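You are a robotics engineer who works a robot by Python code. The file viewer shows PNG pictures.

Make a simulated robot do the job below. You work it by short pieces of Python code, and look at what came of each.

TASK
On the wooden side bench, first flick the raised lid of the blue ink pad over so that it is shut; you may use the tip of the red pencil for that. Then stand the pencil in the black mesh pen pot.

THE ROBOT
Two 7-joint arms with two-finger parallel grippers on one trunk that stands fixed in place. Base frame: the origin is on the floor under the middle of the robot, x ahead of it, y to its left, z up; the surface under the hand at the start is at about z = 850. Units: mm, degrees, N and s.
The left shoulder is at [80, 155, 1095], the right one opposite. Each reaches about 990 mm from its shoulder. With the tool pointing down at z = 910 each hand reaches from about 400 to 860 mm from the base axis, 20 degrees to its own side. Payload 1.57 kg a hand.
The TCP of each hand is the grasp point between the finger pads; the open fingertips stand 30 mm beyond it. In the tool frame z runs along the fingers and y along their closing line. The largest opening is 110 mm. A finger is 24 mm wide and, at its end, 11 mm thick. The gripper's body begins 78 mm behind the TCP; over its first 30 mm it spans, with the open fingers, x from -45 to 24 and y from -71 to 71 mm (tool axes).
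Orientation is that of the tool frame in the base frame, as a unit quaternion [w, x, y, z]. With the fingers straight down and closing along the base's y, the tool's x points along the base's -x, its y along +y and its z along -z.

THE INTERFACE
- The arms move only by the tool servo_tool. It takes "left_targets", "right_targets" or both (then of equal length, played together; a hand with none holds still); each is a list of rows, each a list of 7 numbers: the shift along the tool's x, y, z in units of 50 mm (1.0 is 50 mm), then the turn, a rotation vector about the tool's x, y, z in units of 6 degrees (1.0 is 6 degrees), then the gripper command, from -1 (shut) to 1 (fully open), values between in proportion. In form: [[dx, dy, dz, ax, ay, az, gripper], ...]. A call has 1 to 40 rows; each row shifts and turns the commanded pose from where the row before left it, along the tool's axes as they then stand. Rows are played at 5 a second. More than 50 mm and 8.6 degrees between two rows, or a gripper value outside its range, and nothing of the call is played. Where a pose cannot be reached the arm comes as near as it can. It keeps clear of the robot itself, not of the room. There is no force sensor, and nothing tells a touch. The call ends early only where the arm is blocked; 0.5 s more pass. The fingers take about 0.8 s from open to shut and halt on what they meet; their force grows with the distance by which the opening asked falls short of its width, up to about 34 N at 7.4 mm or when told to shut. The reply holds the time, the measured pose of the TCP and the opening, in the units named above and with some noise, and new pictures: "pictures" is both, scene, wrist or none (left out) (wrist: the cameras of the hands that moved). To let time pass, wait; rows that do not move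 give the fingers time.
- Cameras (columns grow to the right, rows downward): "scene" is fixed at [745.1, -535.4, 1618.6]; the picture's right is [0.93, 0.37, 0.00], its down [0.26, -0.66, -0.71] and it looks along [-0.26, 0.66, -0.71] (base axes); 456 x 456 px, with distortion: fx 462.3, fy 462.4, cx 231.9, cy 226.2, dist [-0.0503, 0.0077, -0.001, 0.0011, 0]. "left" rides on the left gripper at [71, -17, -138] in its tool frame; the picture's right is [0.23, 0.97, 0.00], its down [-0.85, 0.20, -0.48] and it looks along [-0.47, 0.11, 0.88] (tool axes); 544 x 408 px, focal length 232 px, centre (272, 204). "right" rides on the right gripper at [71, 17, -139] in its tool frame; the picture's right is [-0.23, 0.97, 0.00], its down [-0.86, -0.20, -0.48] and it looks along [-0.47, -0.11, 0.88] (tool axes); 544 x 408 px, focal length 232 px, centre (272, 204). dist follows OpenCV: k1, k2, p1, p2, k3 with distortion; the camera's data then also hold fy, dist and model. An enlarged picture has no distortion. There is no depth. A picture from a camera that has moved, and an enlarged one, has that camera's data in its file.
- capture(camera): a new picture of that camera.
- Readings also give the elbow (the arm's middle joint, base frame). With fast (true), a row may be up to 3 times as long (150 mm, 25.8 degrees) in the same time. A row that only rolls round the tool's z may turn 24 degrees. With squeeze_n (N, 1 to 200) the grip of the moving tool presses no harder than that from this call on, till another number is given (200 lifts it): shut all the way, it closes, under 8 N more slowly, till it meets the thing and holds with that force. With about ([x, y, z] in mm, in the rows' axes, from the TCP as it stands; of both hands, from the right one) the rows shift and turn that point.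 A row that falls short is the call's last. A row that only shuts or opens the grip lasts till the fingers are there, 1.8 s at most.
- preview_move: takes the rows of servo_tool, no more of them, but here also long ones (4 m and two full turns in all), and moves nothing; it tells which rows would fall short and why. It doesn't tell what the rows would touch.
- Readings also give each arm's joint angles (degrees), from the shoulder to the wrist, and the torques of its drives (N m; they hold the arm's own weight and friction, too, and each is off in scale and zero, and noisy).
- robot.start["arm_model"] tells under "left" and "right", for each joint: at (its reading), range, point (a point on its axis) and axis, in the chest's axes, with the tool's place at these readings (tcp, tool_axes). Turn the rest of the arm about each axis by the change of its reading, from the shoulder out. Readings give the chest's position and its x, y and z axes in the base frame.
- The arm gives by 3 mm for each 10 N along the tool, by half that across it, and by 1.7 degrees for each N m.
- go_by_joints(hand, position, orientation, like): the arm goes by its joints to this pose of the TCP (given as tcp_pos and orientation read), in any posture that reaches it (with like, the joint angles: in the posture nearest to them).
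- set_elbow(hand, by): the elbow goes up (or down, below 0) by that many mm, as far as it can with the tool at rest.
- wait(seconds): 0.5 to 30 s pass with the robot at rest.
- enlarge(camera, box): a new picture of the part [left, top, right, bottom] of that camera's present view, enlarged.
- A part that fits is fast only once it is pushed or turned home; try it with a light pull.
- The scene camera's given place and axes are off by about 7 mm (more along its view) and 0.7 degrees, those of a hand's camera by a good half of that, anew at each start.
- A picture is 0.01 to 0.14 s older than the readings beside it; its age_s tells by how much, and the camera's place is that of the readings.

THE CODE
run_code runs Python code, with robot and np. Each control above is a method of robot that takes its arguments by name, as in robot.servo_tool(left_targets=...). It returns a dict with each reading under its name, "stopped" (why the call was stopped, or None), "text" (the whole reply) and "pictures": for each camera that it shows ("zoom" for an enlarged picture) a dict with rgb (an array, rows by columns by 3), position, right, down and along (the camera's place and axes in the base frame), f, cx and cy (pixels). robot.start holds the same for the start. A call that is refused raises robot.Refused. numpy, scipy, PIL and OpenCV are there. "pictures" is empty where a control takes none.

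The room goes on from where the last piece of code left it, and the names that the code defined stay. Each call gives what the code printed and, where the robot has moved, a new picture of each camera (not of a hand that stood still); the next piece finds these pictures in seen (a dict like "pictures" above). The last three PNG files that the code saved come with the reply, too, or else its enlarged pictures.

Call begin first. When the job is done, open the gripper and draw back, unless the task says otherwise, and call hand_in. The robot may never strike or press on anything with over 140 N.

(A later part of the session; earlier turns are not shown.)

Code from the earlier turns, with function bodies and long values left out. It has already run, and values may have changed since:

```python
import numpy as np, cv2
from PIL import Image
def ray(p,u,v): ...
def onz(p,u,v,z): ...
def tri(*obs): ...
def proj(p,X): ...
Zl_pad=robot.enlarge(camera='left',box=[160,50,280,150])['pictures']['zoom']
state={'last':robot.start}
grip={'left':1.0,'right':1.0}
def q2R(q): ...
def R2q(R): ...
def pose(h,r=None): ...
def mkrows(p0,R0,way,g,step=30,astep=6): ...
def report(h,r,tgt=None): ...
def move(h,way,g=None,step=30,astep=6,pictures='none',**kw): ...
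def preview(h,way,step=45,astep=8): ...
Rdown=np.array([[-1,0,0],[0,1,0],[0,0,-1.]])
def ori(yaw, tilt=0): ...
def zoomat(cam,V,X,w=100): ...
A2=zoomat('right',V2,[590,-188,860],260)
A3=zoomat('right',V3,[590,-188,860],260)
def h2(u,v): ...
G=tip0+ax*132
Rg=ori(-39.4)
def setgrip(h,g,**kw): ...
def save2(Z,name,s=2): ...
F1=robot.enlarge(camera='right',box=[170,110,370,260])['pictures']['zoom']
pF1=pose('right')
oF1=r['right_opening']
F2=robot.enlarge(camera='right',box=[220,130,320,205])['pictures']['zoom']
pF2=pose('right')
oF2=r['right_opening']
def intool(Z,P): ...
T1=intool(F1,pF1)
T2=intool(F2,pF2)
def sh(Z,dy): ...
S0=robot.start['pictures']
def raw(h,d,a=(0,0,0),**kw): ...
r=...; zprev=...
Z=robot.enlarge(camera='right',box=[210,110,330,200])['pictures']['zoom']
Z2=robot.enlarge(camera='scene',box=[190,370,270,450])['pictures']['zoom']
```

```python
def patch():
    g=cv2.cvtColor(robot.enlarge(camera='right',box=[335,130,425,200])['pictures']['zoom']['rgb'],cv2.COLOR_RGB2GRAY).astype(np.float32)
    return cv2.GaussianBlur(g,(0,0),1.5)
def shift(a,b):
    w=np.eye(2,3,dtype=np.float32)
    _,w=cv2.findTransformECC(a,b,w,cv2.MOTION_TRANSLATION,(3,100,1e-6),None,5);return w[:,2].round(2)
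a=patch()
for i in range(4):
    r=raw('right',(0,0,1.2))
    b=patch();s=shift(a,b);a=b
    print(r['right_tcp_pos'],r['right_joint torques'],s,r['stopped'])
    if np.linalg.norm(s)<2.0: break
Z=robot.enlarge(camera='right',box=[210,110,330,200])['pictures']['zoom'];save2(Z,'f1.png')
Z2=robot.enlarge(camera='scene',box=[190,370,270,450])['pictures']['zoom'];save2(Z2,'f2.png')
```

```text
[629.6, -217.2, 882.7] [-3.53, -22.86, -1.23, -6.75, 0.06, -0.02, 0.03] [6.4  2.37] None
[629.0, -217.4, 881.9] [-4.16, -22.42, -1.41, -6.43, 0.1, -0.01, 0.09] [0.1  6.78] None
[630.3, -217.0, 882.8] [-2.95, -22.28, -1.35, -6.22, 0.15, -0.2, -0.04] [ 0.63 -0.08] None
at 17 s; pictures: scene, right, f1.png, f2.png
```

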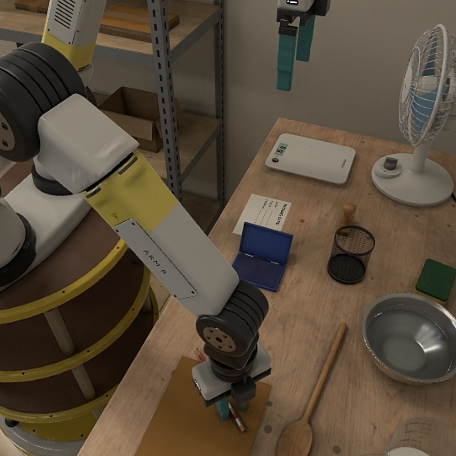

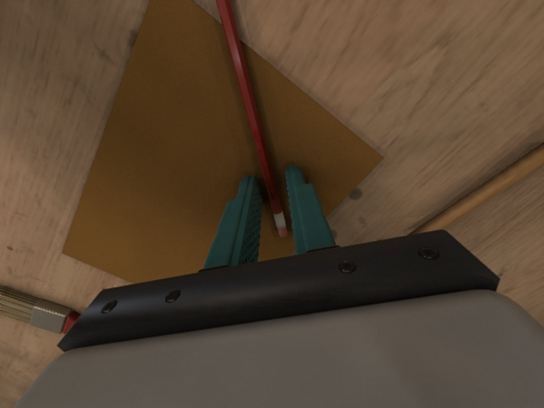

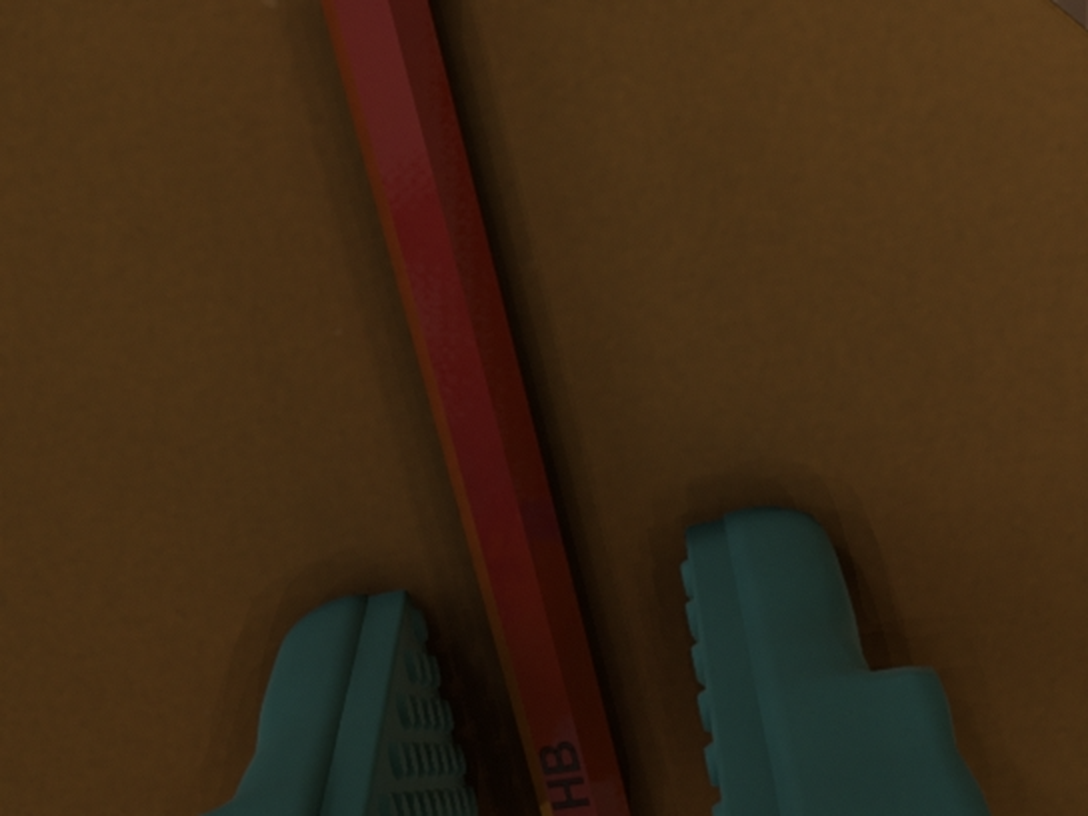

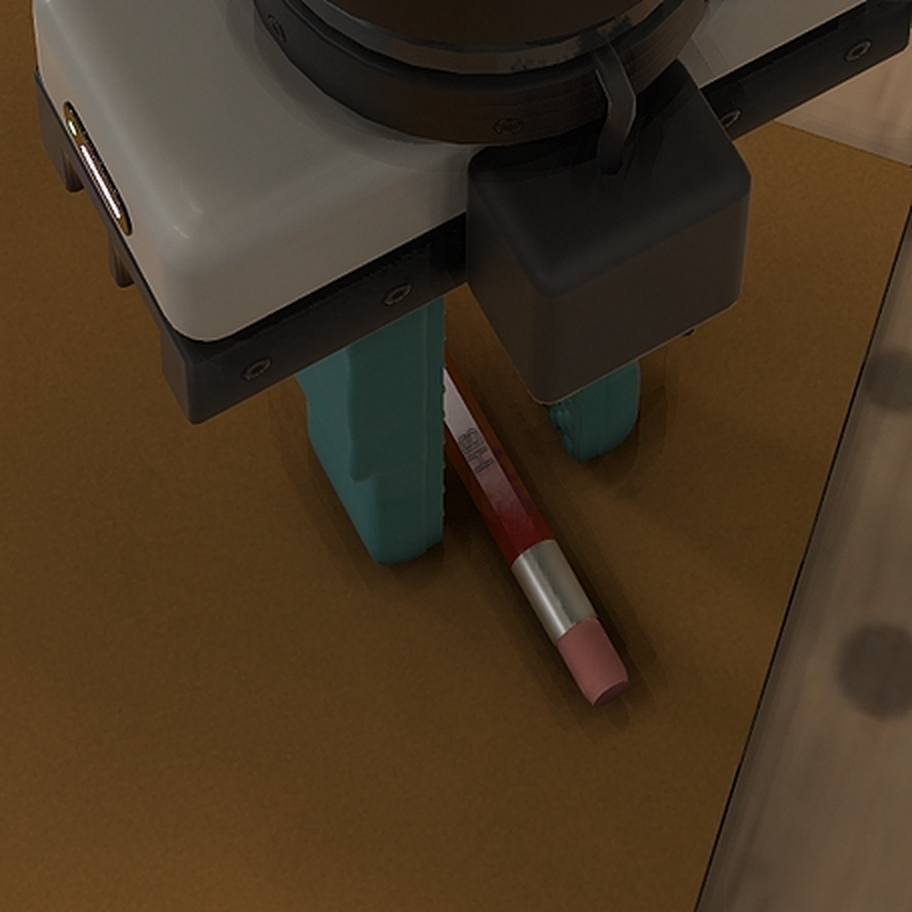

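```python
a=patch()
r=raw('right',(0,0,-2.6));b=patch();print(r['right_tcp_pos'],shift(a,b))
r=setgrip('right',-1.0,squeeze_n=25)
r=robot.wait(seconds=0.6);state['last']=r;report('right',r)
Pgrasp=pose('right')
Z=robot.enlarge(camera='right',box=[210,110,330,200])['pictures']['zoom'];save2(Z,'f1.png')
r=robot.servo_tool(right_targets=[[0,0,-0.1,0,0,0,-1]]*2+[[0,0,-0.3,0,0,0,-1]]*3);state['last']=r;report('right',r)
Z=robot.enlarge(camera='right',box=[210,110,330,200])['pictures']['zoom'];save2(Z,'f2.png')
Z2=robot.enlarge(camera='scene',box=[170,320,290,440])['pictures']['zoom'];save2(Z2,'f3.png')
```

```text
[629.4, -218.5, 884.7] [-4.44 -8.67]
right t=18.9 p=[ 629.3 -218.7  884.6] open=6.6 joints=[-3.1, 41.1, -12.7, 96.9, -1.3, 41.4, 34.0] stopped=None
right t=19.5 p=[ 629.3 -218.7  884.6] open=6.6 joints=[-3.1, 41.1, -12.7, 96.9, -1.3, 41.3, 34.0] stopped=None
right t=20.9 p=[ 627.9 -216.4  937.2] open=6.6 joints=[-4.6, 36.1, -13.3, 95.7, -1.8, 47.5, 34.6] stopped=None
at 21 s; pictures: scene, right, f1.png, f2.png, f3.png
```

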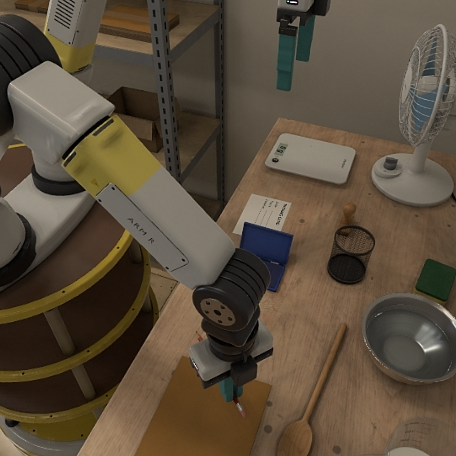

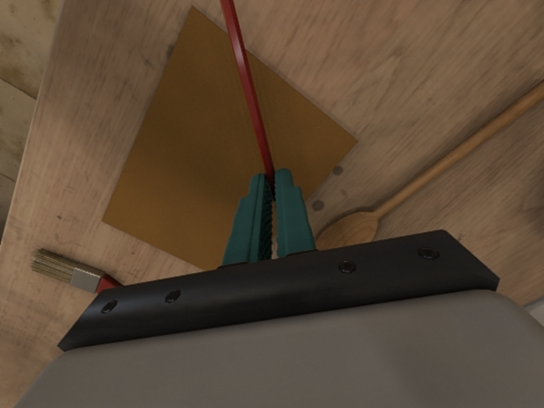

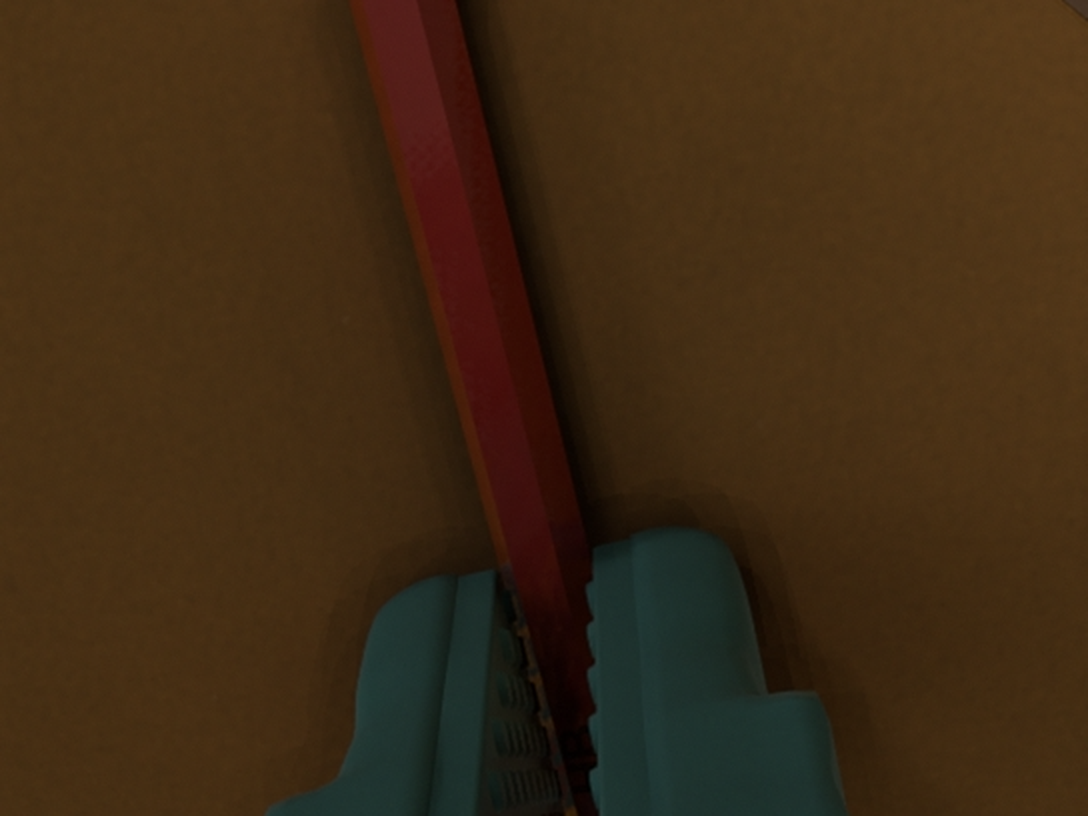

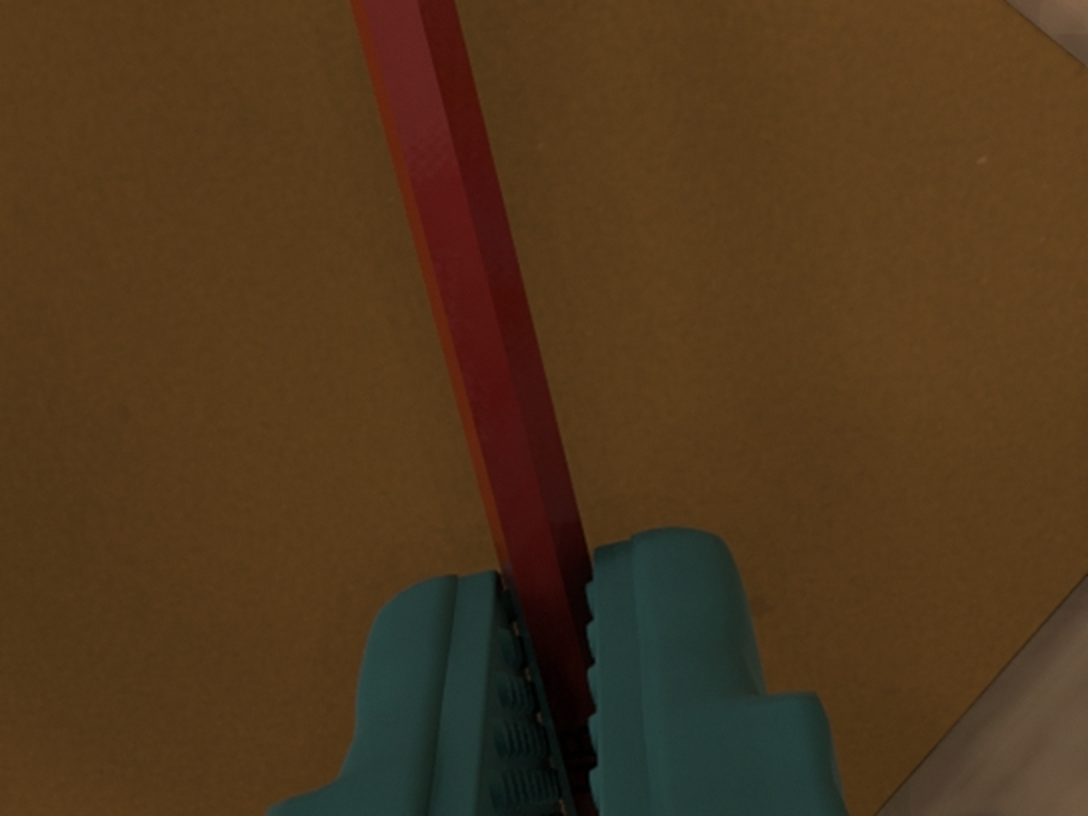

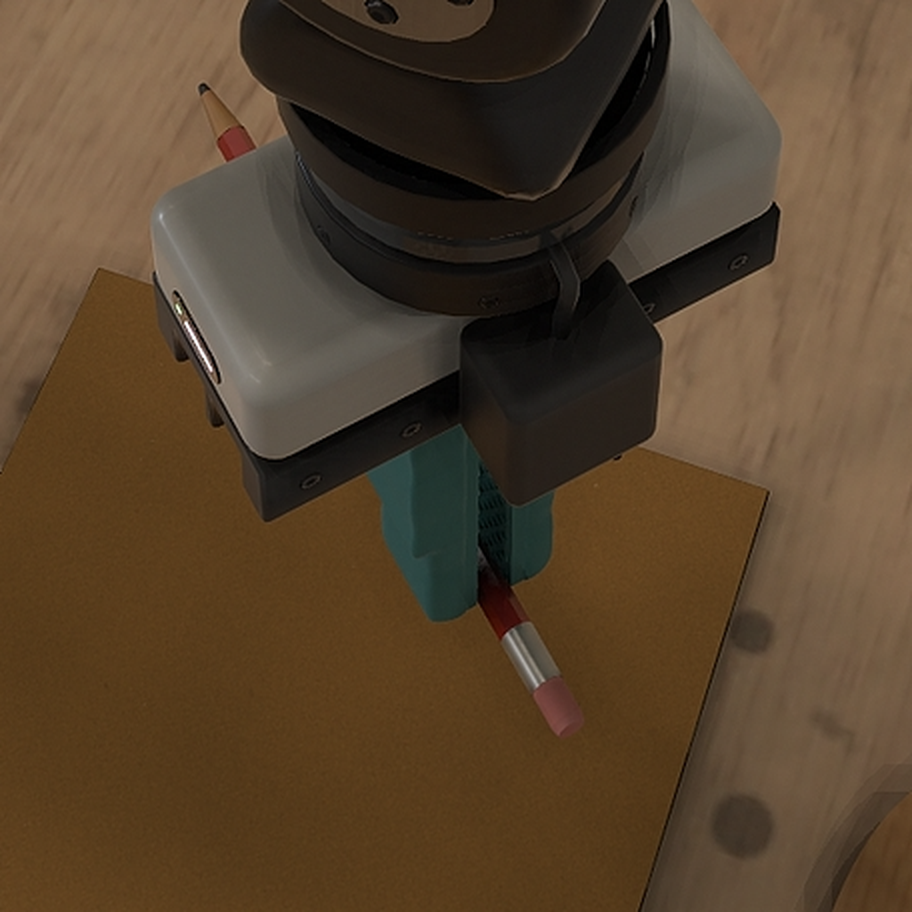

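```python
TIP=np.array([131.,0,28.])
def tippos(r=None):
    p,R=pose('right',r);return p+R@TIP
def attip(t,R): return (np.array(t,float)-R@TIP,R)
r=move('left',[([560,400,1264],Rdown),([560,400,1170],Rdown)],g=-0.9)
Rf=ori(10,60)
r=move('right',[([620,-200,1050],Rg),([610,-80,1110],ori(-10,35)),attip([568,60,990],Rf)],step=25,astep=5,pictures='both')
print(tippos())
L=robot.capture(camera='left')['pictures']['left']
```

```text
left t=24.0 p=[ 560.   401.6 1171.4] open=5.7 joints=[14.0, 19.0, -11.2, 78.0, -4.6, 79.6, -24.1] stopped=None err=[0.  1.6 1.4] aerr=0.34
right t=28.8 p=[ 608.7   67.7 1118.4] open=6.6 joints=[-47.9, 15.6, -17.0, 128.0, -129.4, 26.6, 140.3] stopped=None err=[0.1 0.5 1. ] aerr=0.34
[568.64127028  60.00111008 990.80287908]
at 29 s; pictures: scene, right, left
```

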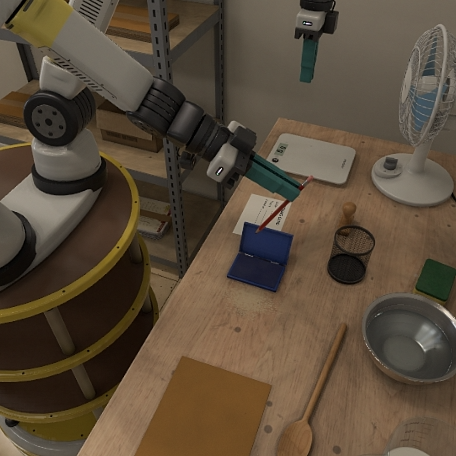

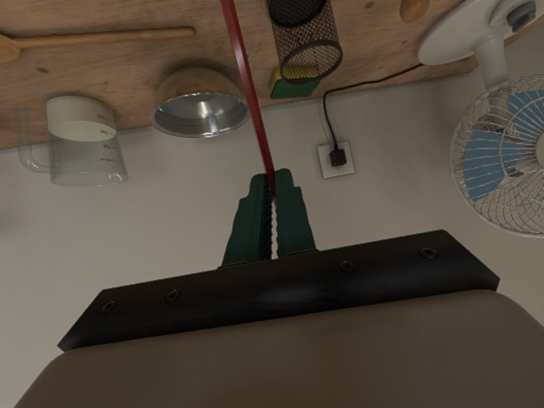

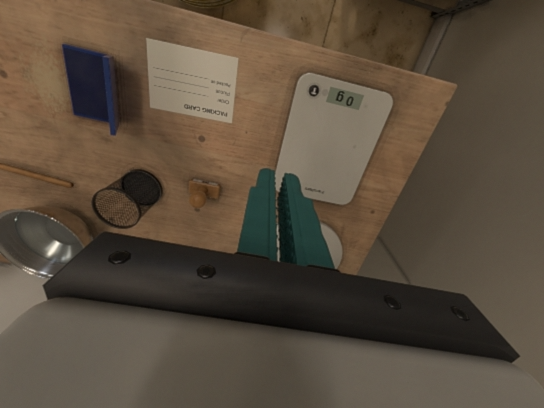

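```python
r=move('right',[attip([568,180,985],Rf),attip([568,180,940],Rf)],step=20)
print(tippos())
Ls=robot.enlarge(camera='left',box=[40,30,180,150])['pictures']['zoom'];save2(Ls,'f1.png')
Ss=robot.enlarge(camera='scene',box=[215,185,325,295])['pictures']['zoom'];save2(Ss,'f2.png')
print(Ls['rgb'].shape,proj(Ls,tippos())*2,proj(Ss,tippos())*2)
```

```text
right t=31.1 p=[ 609.1  185.1 1066.4] open=6.6 joints=[-56.2, 30.7, -14.4, 118.0, -118.5, 32.2, 141.5] stopped=None err=[ 0.5 -2.1 -1. ] aerr=0.15
[568.20737676 177.88334351 939.03943611]
(408, 544, 3) [625.32635984 494.71252702] [510.64037561 208.66529043]
at 31 s; pictures: scene, right, f1.png, f2.png
```

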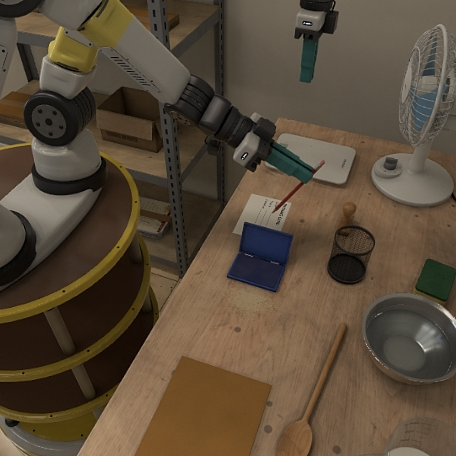

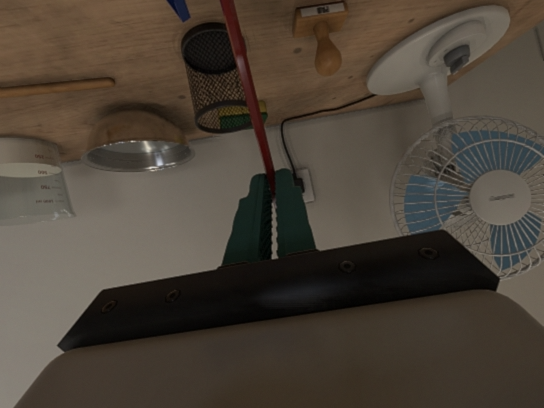

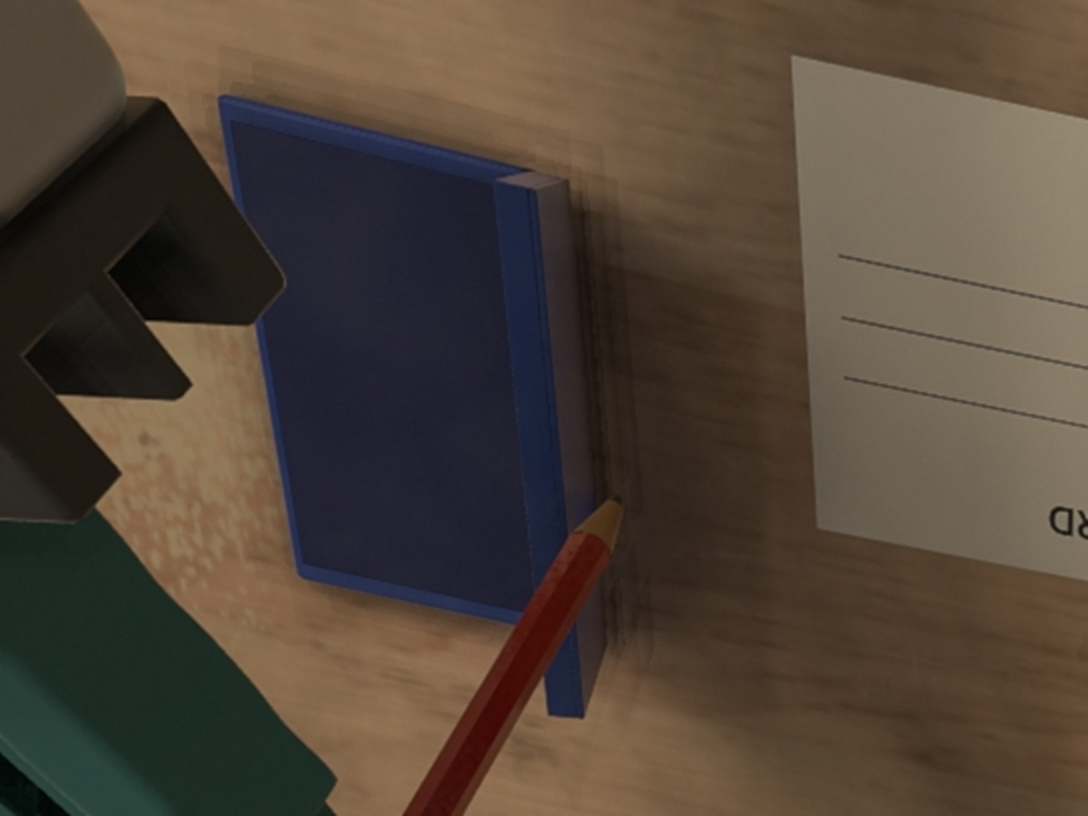

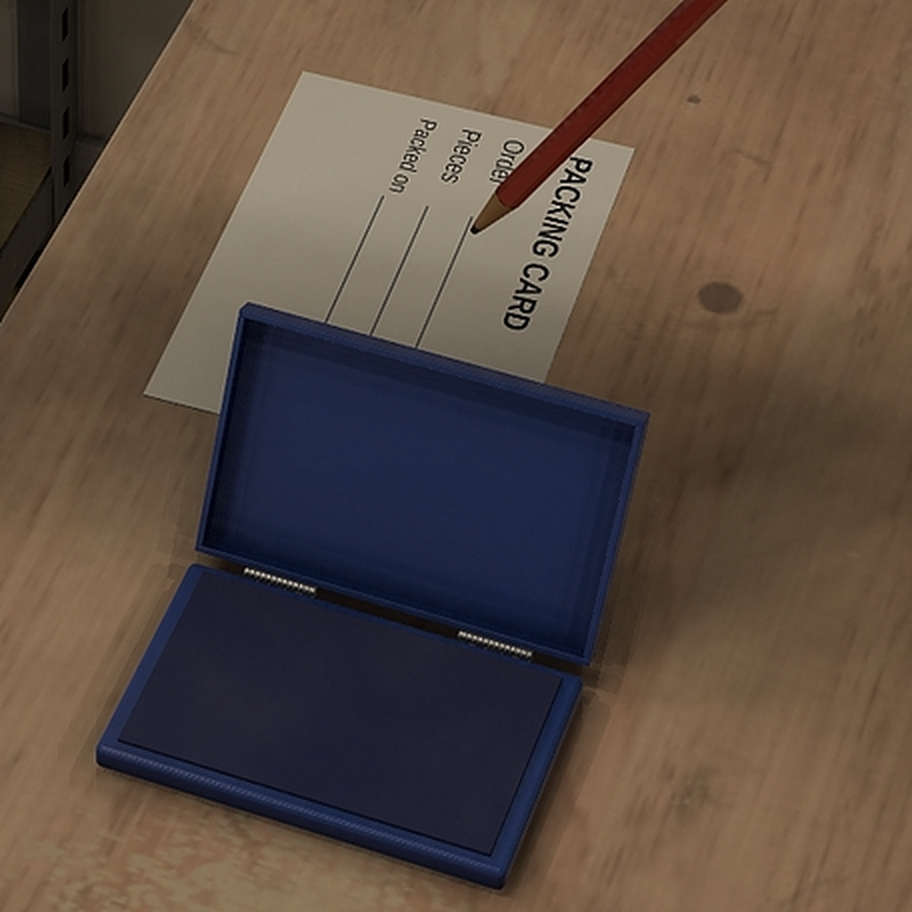

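```python
print('tip',tri((Ls,*h2(618,498)),(Ss,*h2(474,232))),tippos())
print('lid outer near',tri((Ls,*h2(538,191)),(Ss,*h2(247,302))))
print('lid outer far',tri((Ls,*h2(584,717)),(Ss,*h2(650,412))))
print('pad front near',tri((Ls,*h2(221,98)),(Ss,*h2(98,746))))
print('pad front far',tri((Ls,*h2(299,573)),(Ss,*h2(503,870))))
print('card corner',tri((Ls,*h2(792,56)),(Ss,*h2(144,395))))
print('left-left lid',tri((Ls,*h2(538,191)),(Zl_pad,345,120)),tri((Ls,*h2(584,717)),(Zl_pad,312,364)))
print('left-left card',tri((Ls,*h2(792,56)),(Zl_pad,416,47)))
```

```text
tip (array([565.4, 172.4, 934.6]), [4.9, 4.9]) [568.20737676 177.88334351 939.03943611]
lid outer near (array([511.6, 147.5, 911.7]), [4.6, 4.6])
lid outer far (array([622.9, 148. , 913.1]), [5.7, 5.7])
pad front near (array([512.8,  38.8, 851.4]), [4.9, 4.9])
pad front far (array([621.9,  39.5, 852.5]), [5.5, 5.5])
card corner (array([473.9, 168.7, 841.7]), [4.4, 4.4])
left-left lid (array([514.3, 155.1, 922.2]), [1.0, 1.0]) (array([623.6, 156.3, 924.8]), [0.7, 0.7])
left-left card (array([477.4, 175.6, 853.9]), [1.0, 1.0])
at 31 s; pictures: none, as the robot has not moved
```

```python
r=move('right',[attip([568,172,903],Rf)],step=12)
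print(tippos())
r=move('right',[attip([568,136,903],Rf)],step=6)
print(tippos())
Ls2=robot.enlarge(camera='left',box=[40,30,180,150])['pictures']['zoom'];save2(Ls2,'f1.png')
Ss2=robot.enlarge(camera='scene',box=[215,185,325,295])['pictures']['zoom'];save2(Ss2,'f2.png')
```

```text
right t=33.1 p=[ 608.2  178.4 1031.1] open=6.6 joints=[-52.7, 34.0, -11.5, 120.1, -126.3, 35.7, 149.8] stopped=None err=[-0.4 -0.8  0.7] aerr=0.21
[567.27164498 171.55992748 903.73013244]
right t=34.7 p=[ 608.8  143.2 1032.6] open=6.6 joints=[-49.7, 31.2, -11.9, 124.4, -133.0, 35.9, 153.8] stopped=None err=[0.2 0.  2.2] aerr=0.21
[567.87164498 136.35992748 905.23013244]
at 35 s; pictures: scene, right, f1.png, f2.png
```

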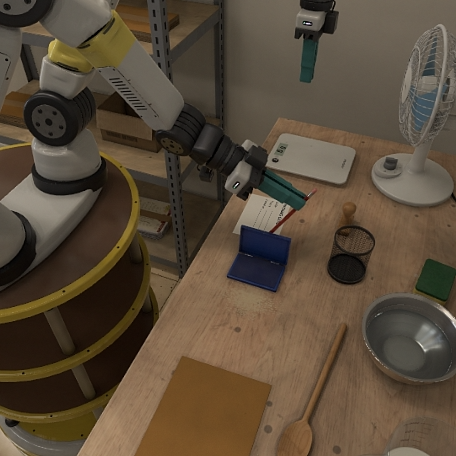

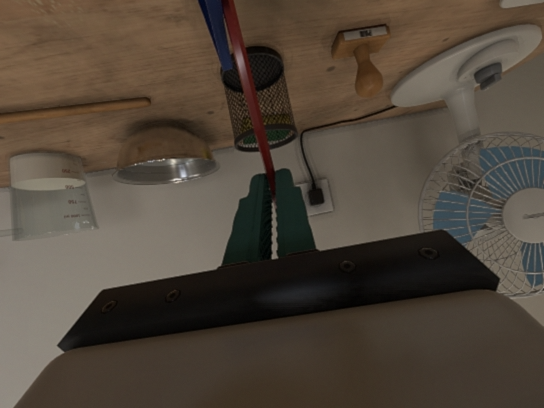

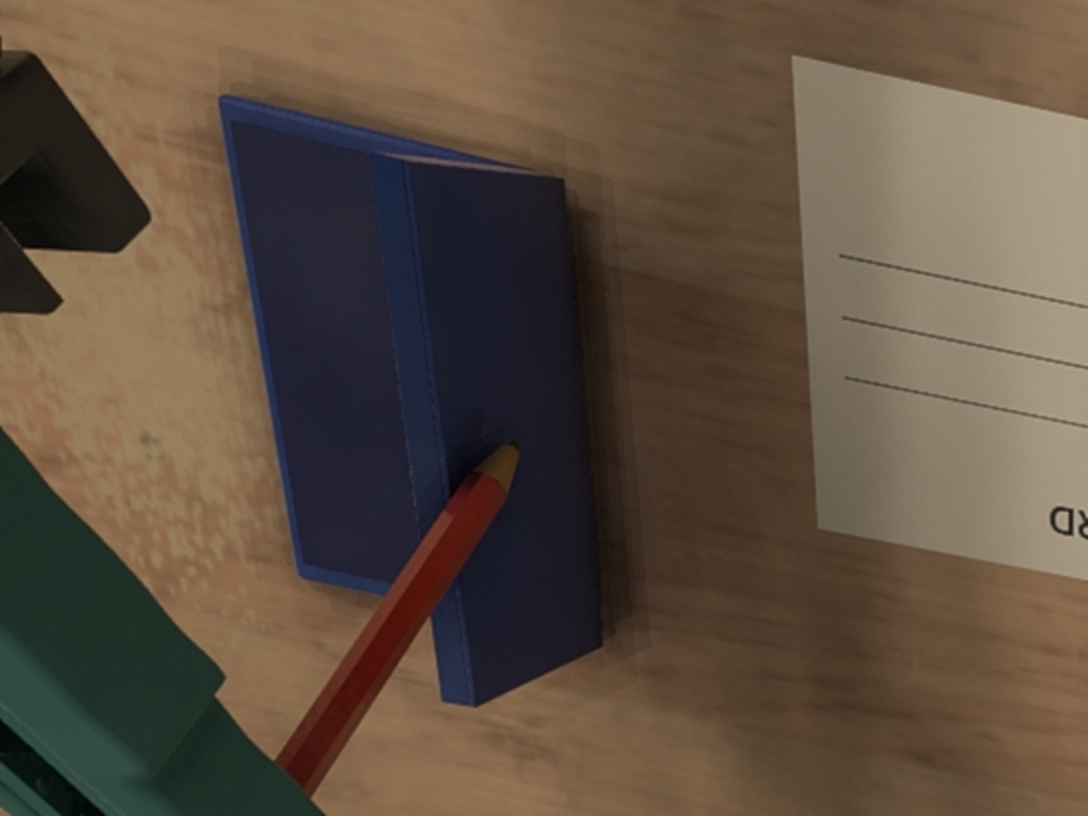

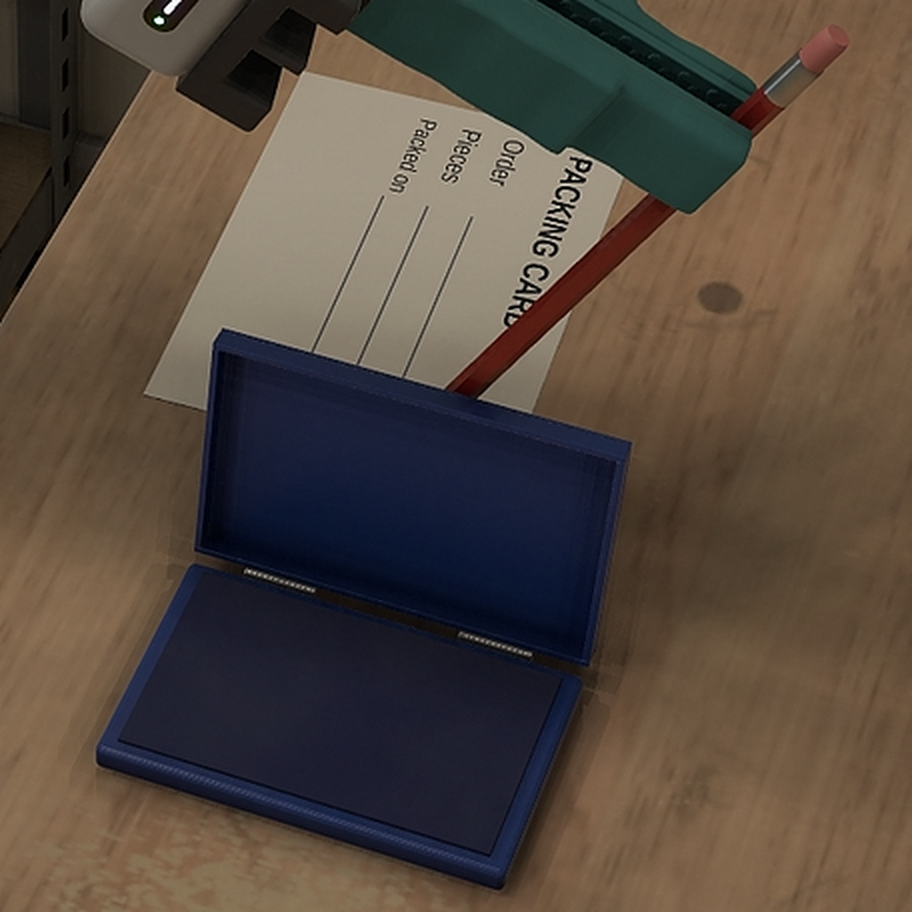

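```python
r=move('right',[attip([568,126,912],Rf),attip([568,92,912],Rf)],step=9)
print(tippos())
r=robot.wait(seconds=1.0);state['last']=r
Ls3=robot.enlarge(camera='left',box=[40,30,180,150])['pictures']['zoom'];save2(Ls3,'f1.png')
Ss3=robot.enlarge(camera='scene',box=[215,185,325,295])['pictures']['zoom'];save2(Ss3,'f2.png')
```

```text
right t=36.3 p=[ 608.5   99.8 1038.5] open=6.6 joints=[-44.8, 27.2, -11.3, 128.9, -139.3, 36.0, 155.6] stopped=None err=[-0.1  0.6 -0.9] aerr=0.36
[567.67965319  91.83041137 911.16114127]
at 37 s; pictures: scene, right, f1.png, f2.png
```

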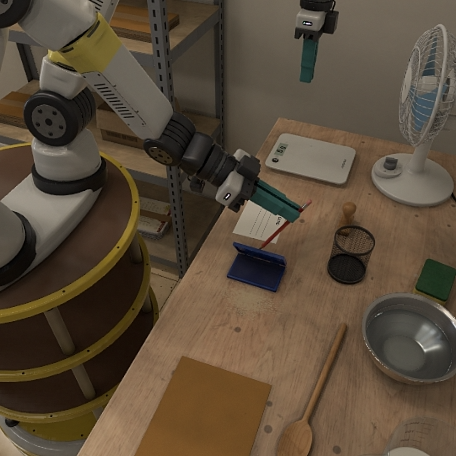

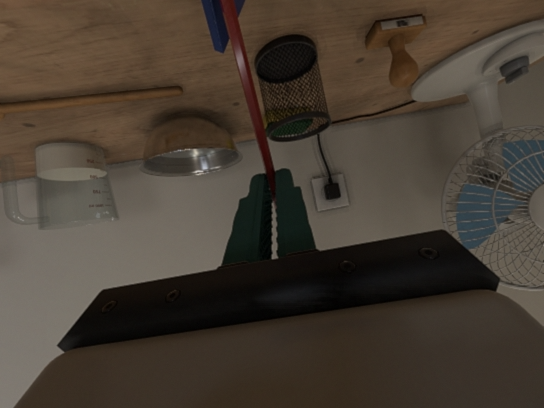

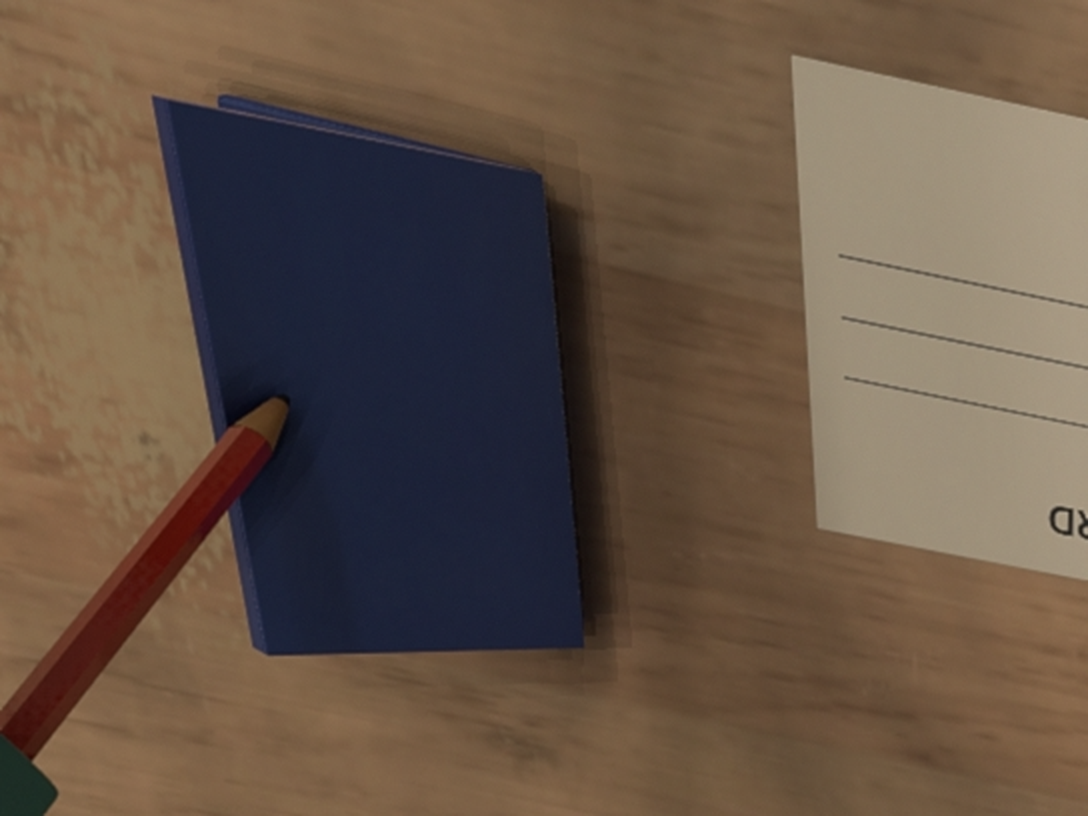

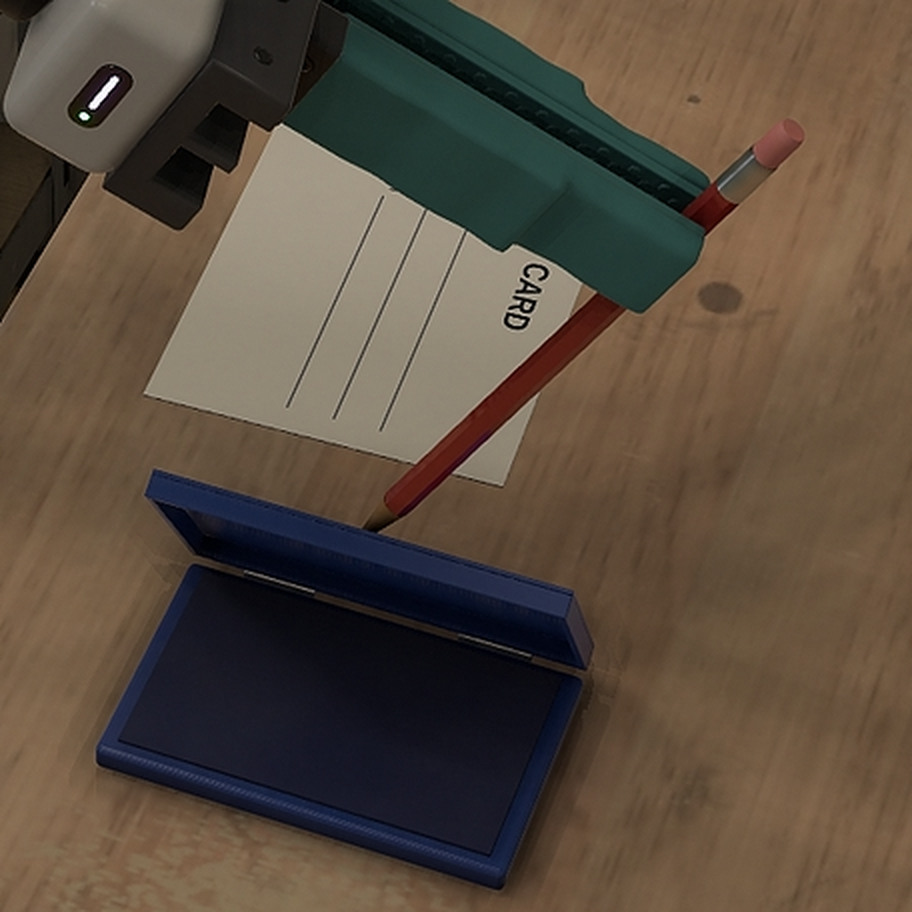

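```python
way=[attip([568,116-57*np.cos(np.radians(a)),859+57*np.sin(np.radians(a))],Rf) for a in (58,50,42,34,27,21)]
r=move('right',way,step=12)
print(tippos())
r=robot.wait(seconds=1.0);state['last']=r
Ls4=robot.enlarge(camera='left',box=[40,30,180,150])['pictures']['zoom'];save2(Ls4,'f1.png')
Ss4=robot.enlarge(camera='scene',box=[215,205,315,305])['pictures']['zoom'];save2(Ss4,'f2.png')
```

```text
right t=38.7 p=[ 609.    70.6 1007.7] open=6.6 joints=[-29.3, 29.3, 1.8, 132.7, -146.3, 44.0, 157.3] stopped=None err=[0.4 0.7 0.8] aerr=0.22
[568.63838471  63.81087932 880.14668624]
at 40 s; pictures: scene, right, f1.png, f2.png
```

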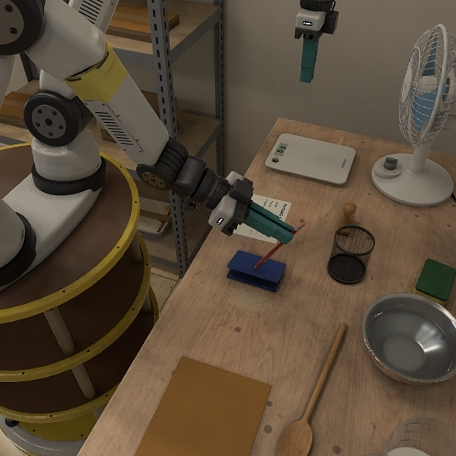

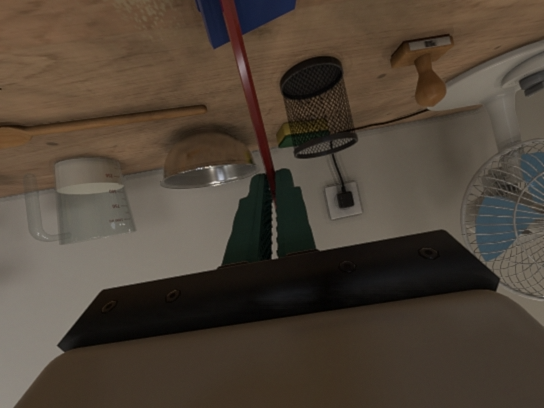

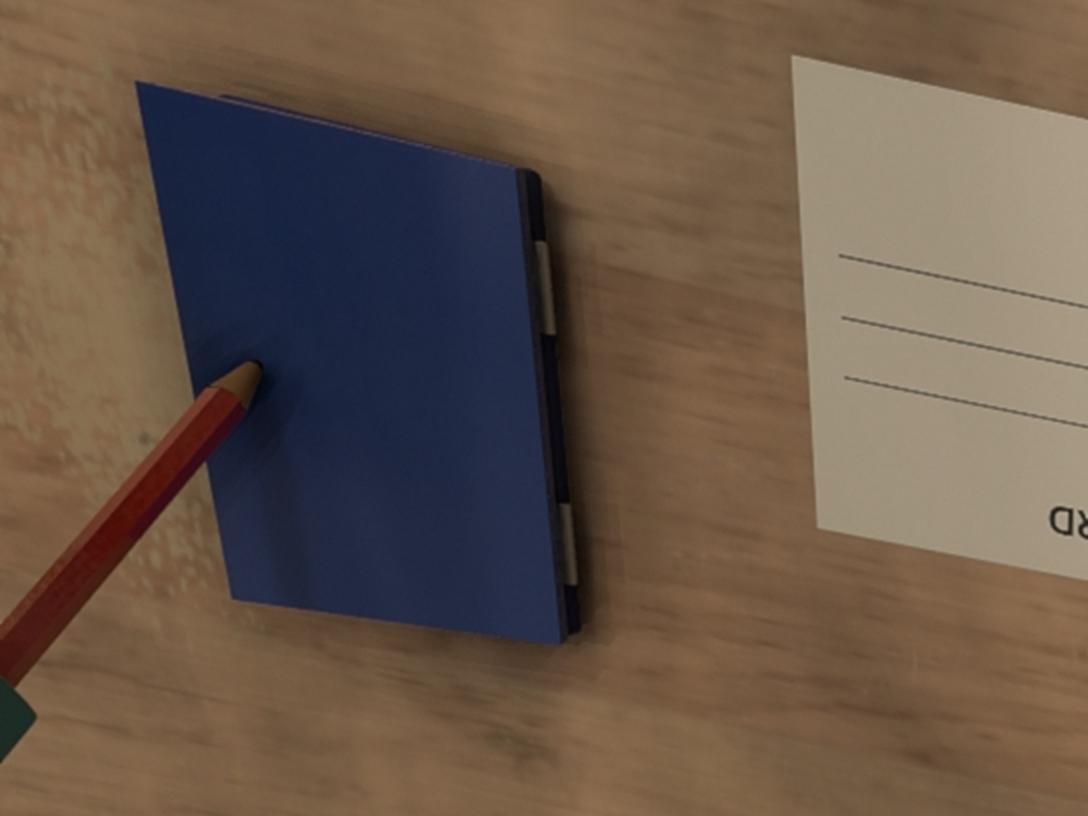

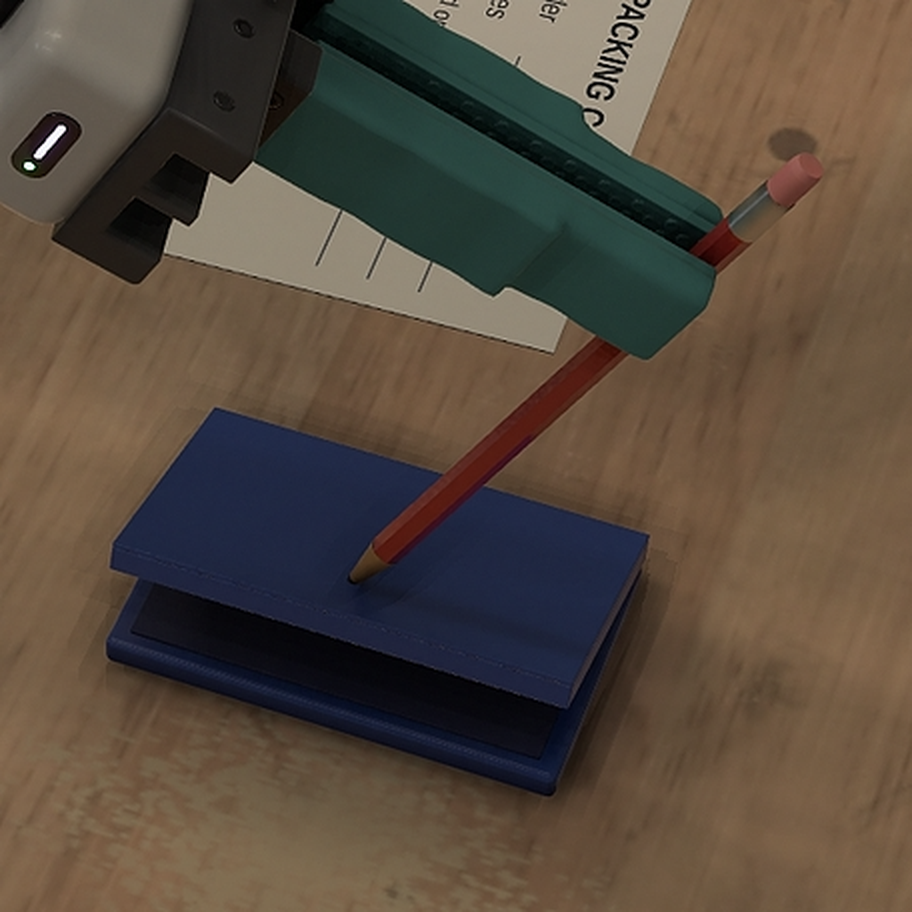

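```python
def wrel(h,d,n=1):
    p,R=pose(h);dd=R.T@np.array(d,float)/n/50
    r=robot.servo_tool(**{h+'_targets':[[*map(float,dd),0,0,0,grip[h]]]*n});state['last']=r;report(h,r);return r
r=wrel('right',(0,-2.5,-12),3);print(tippos())
Ss5=robot.enlarge(camera='scene',box=[218,230,294,306])['pictures']['zoom'];save2(Ss5,'f2.png')
Rr5=robot.enlarge(camera='right',box=[170,0,330,120])['pictures']['zoom'];save2(Rr5,'f1.png')
```

```text
right t=40.8 p=[608.   67.1 994.7] open=6.6 joints=[-23.7, 31.3, 7.6, 133.2, -146.9, 47.3, 155.8] stopped=None
[567.85769476  60.33363586 867.07628886]
at 41 s; pictures: scene, right, f2.png, f1.png
```

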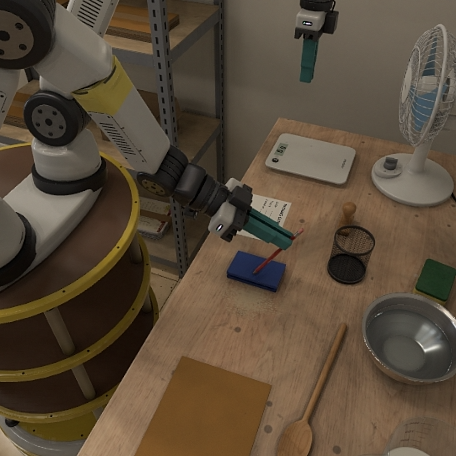

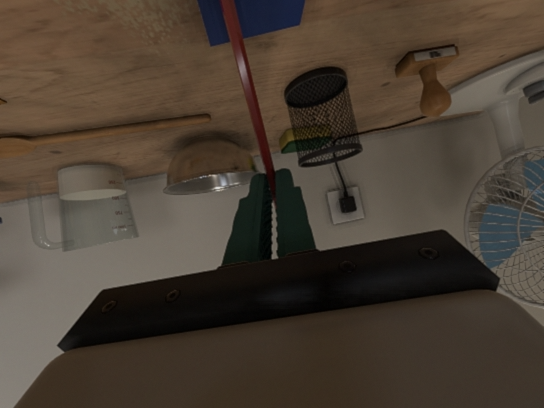

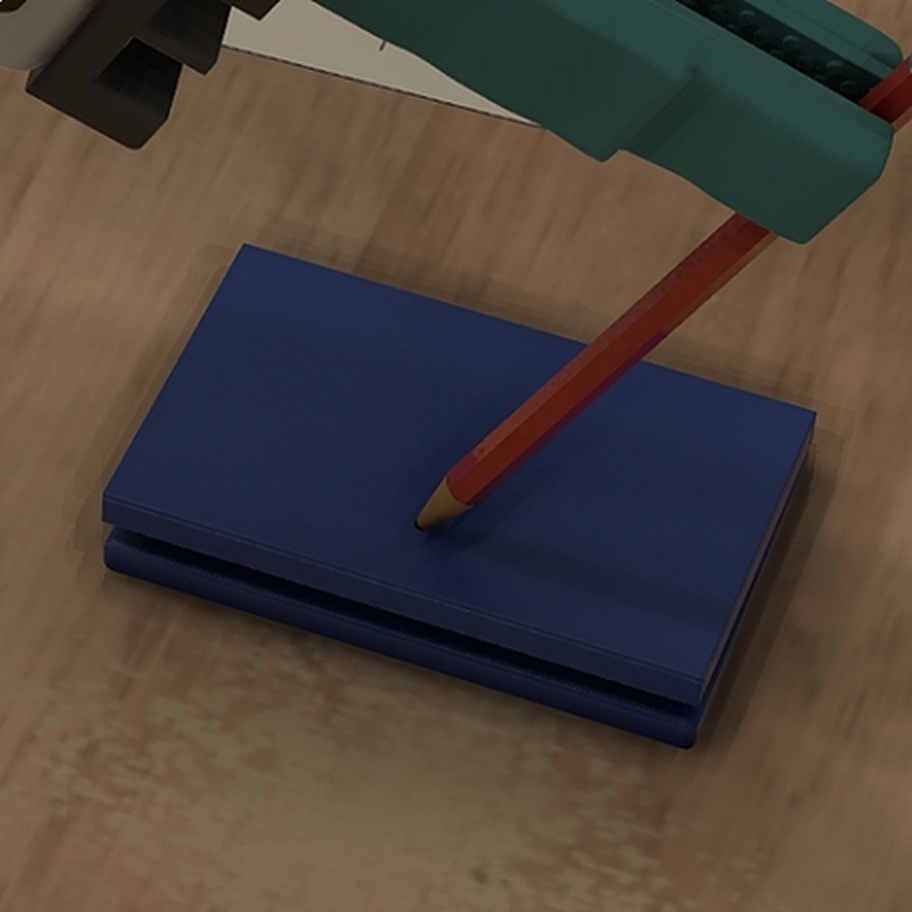

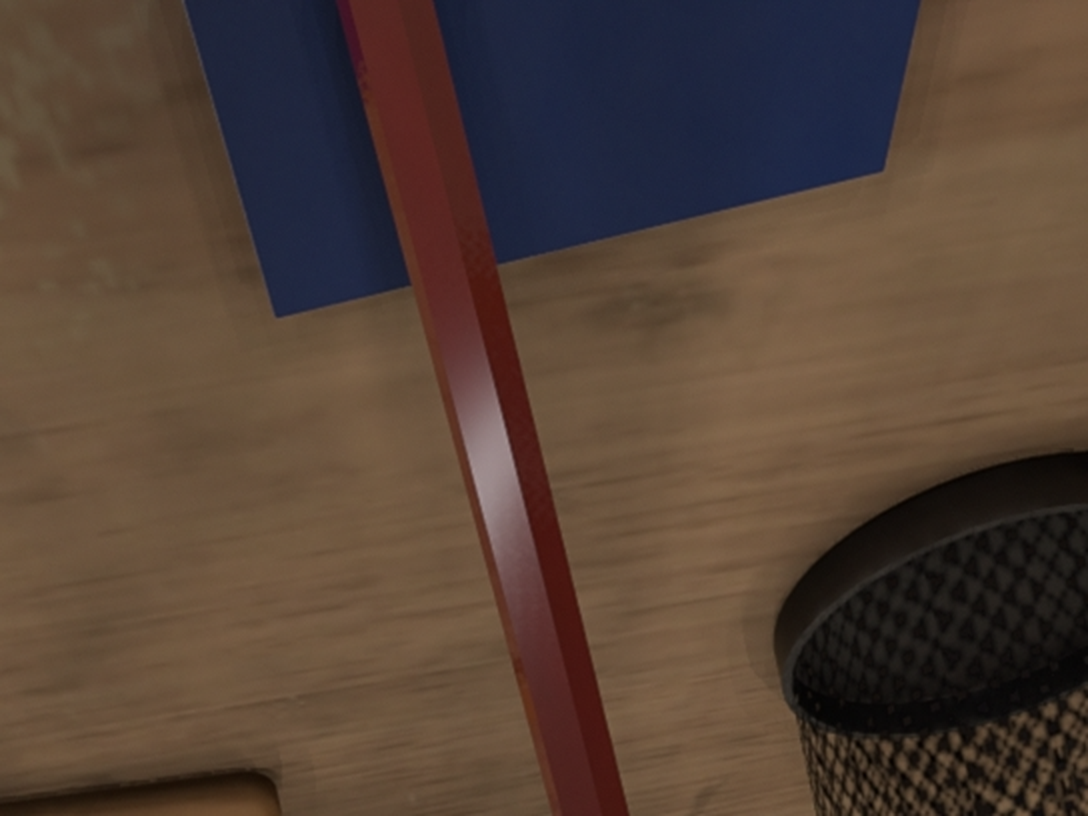

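```python
ims=[]
for dz in (2.5,1.5,1.2):
    r=wrel('right',(0,0,-dz));print(tippos())
    Z=robot.enlarge(camera='scene',box=[218,230,294,306])['pictures']['zoom'];ims.append(Z['rgb'][200:390,30:430])
Image.fromarray(np.clip(np.vstack(ims)*1.6,0,255).astype(np.uint8)).resize((800,1140),Image.LANCZOS).save('f1.png')
Rr6=robot.enlarge(camera='right',box=[170,0,330,120])['pictures']['zoom'];save2(Rr6,'f2.png')
```

```text
right t=41.4 p=[609.   66.9 991.3] open=6.6 joints=[-22.4, 31.7, 8.9, 133.1, -146.9, 47.8, 155.3] stopped=None
[568.63838471  60.11087932 863.74668624]
right t=42.0 p=[609.4  66.5 989.4] open=6.6 joints=[-22.4, 32.0, 8.9, 133.1, -147.1, 48.1, 155.5] stopped=None
[569.06174391  59.51397415 861.84992929]
right t=42.5 p=[609.2  66.8 989.1] open=6.6 joints=[-22.3, 32.1, 8.9, 133.1, -147.2, 48.2, 155.6] stopped=None
[568.86174391  59.81397415 861.54992929]
at 42 s; pictures: scene, right, f1.png, f2.png
```

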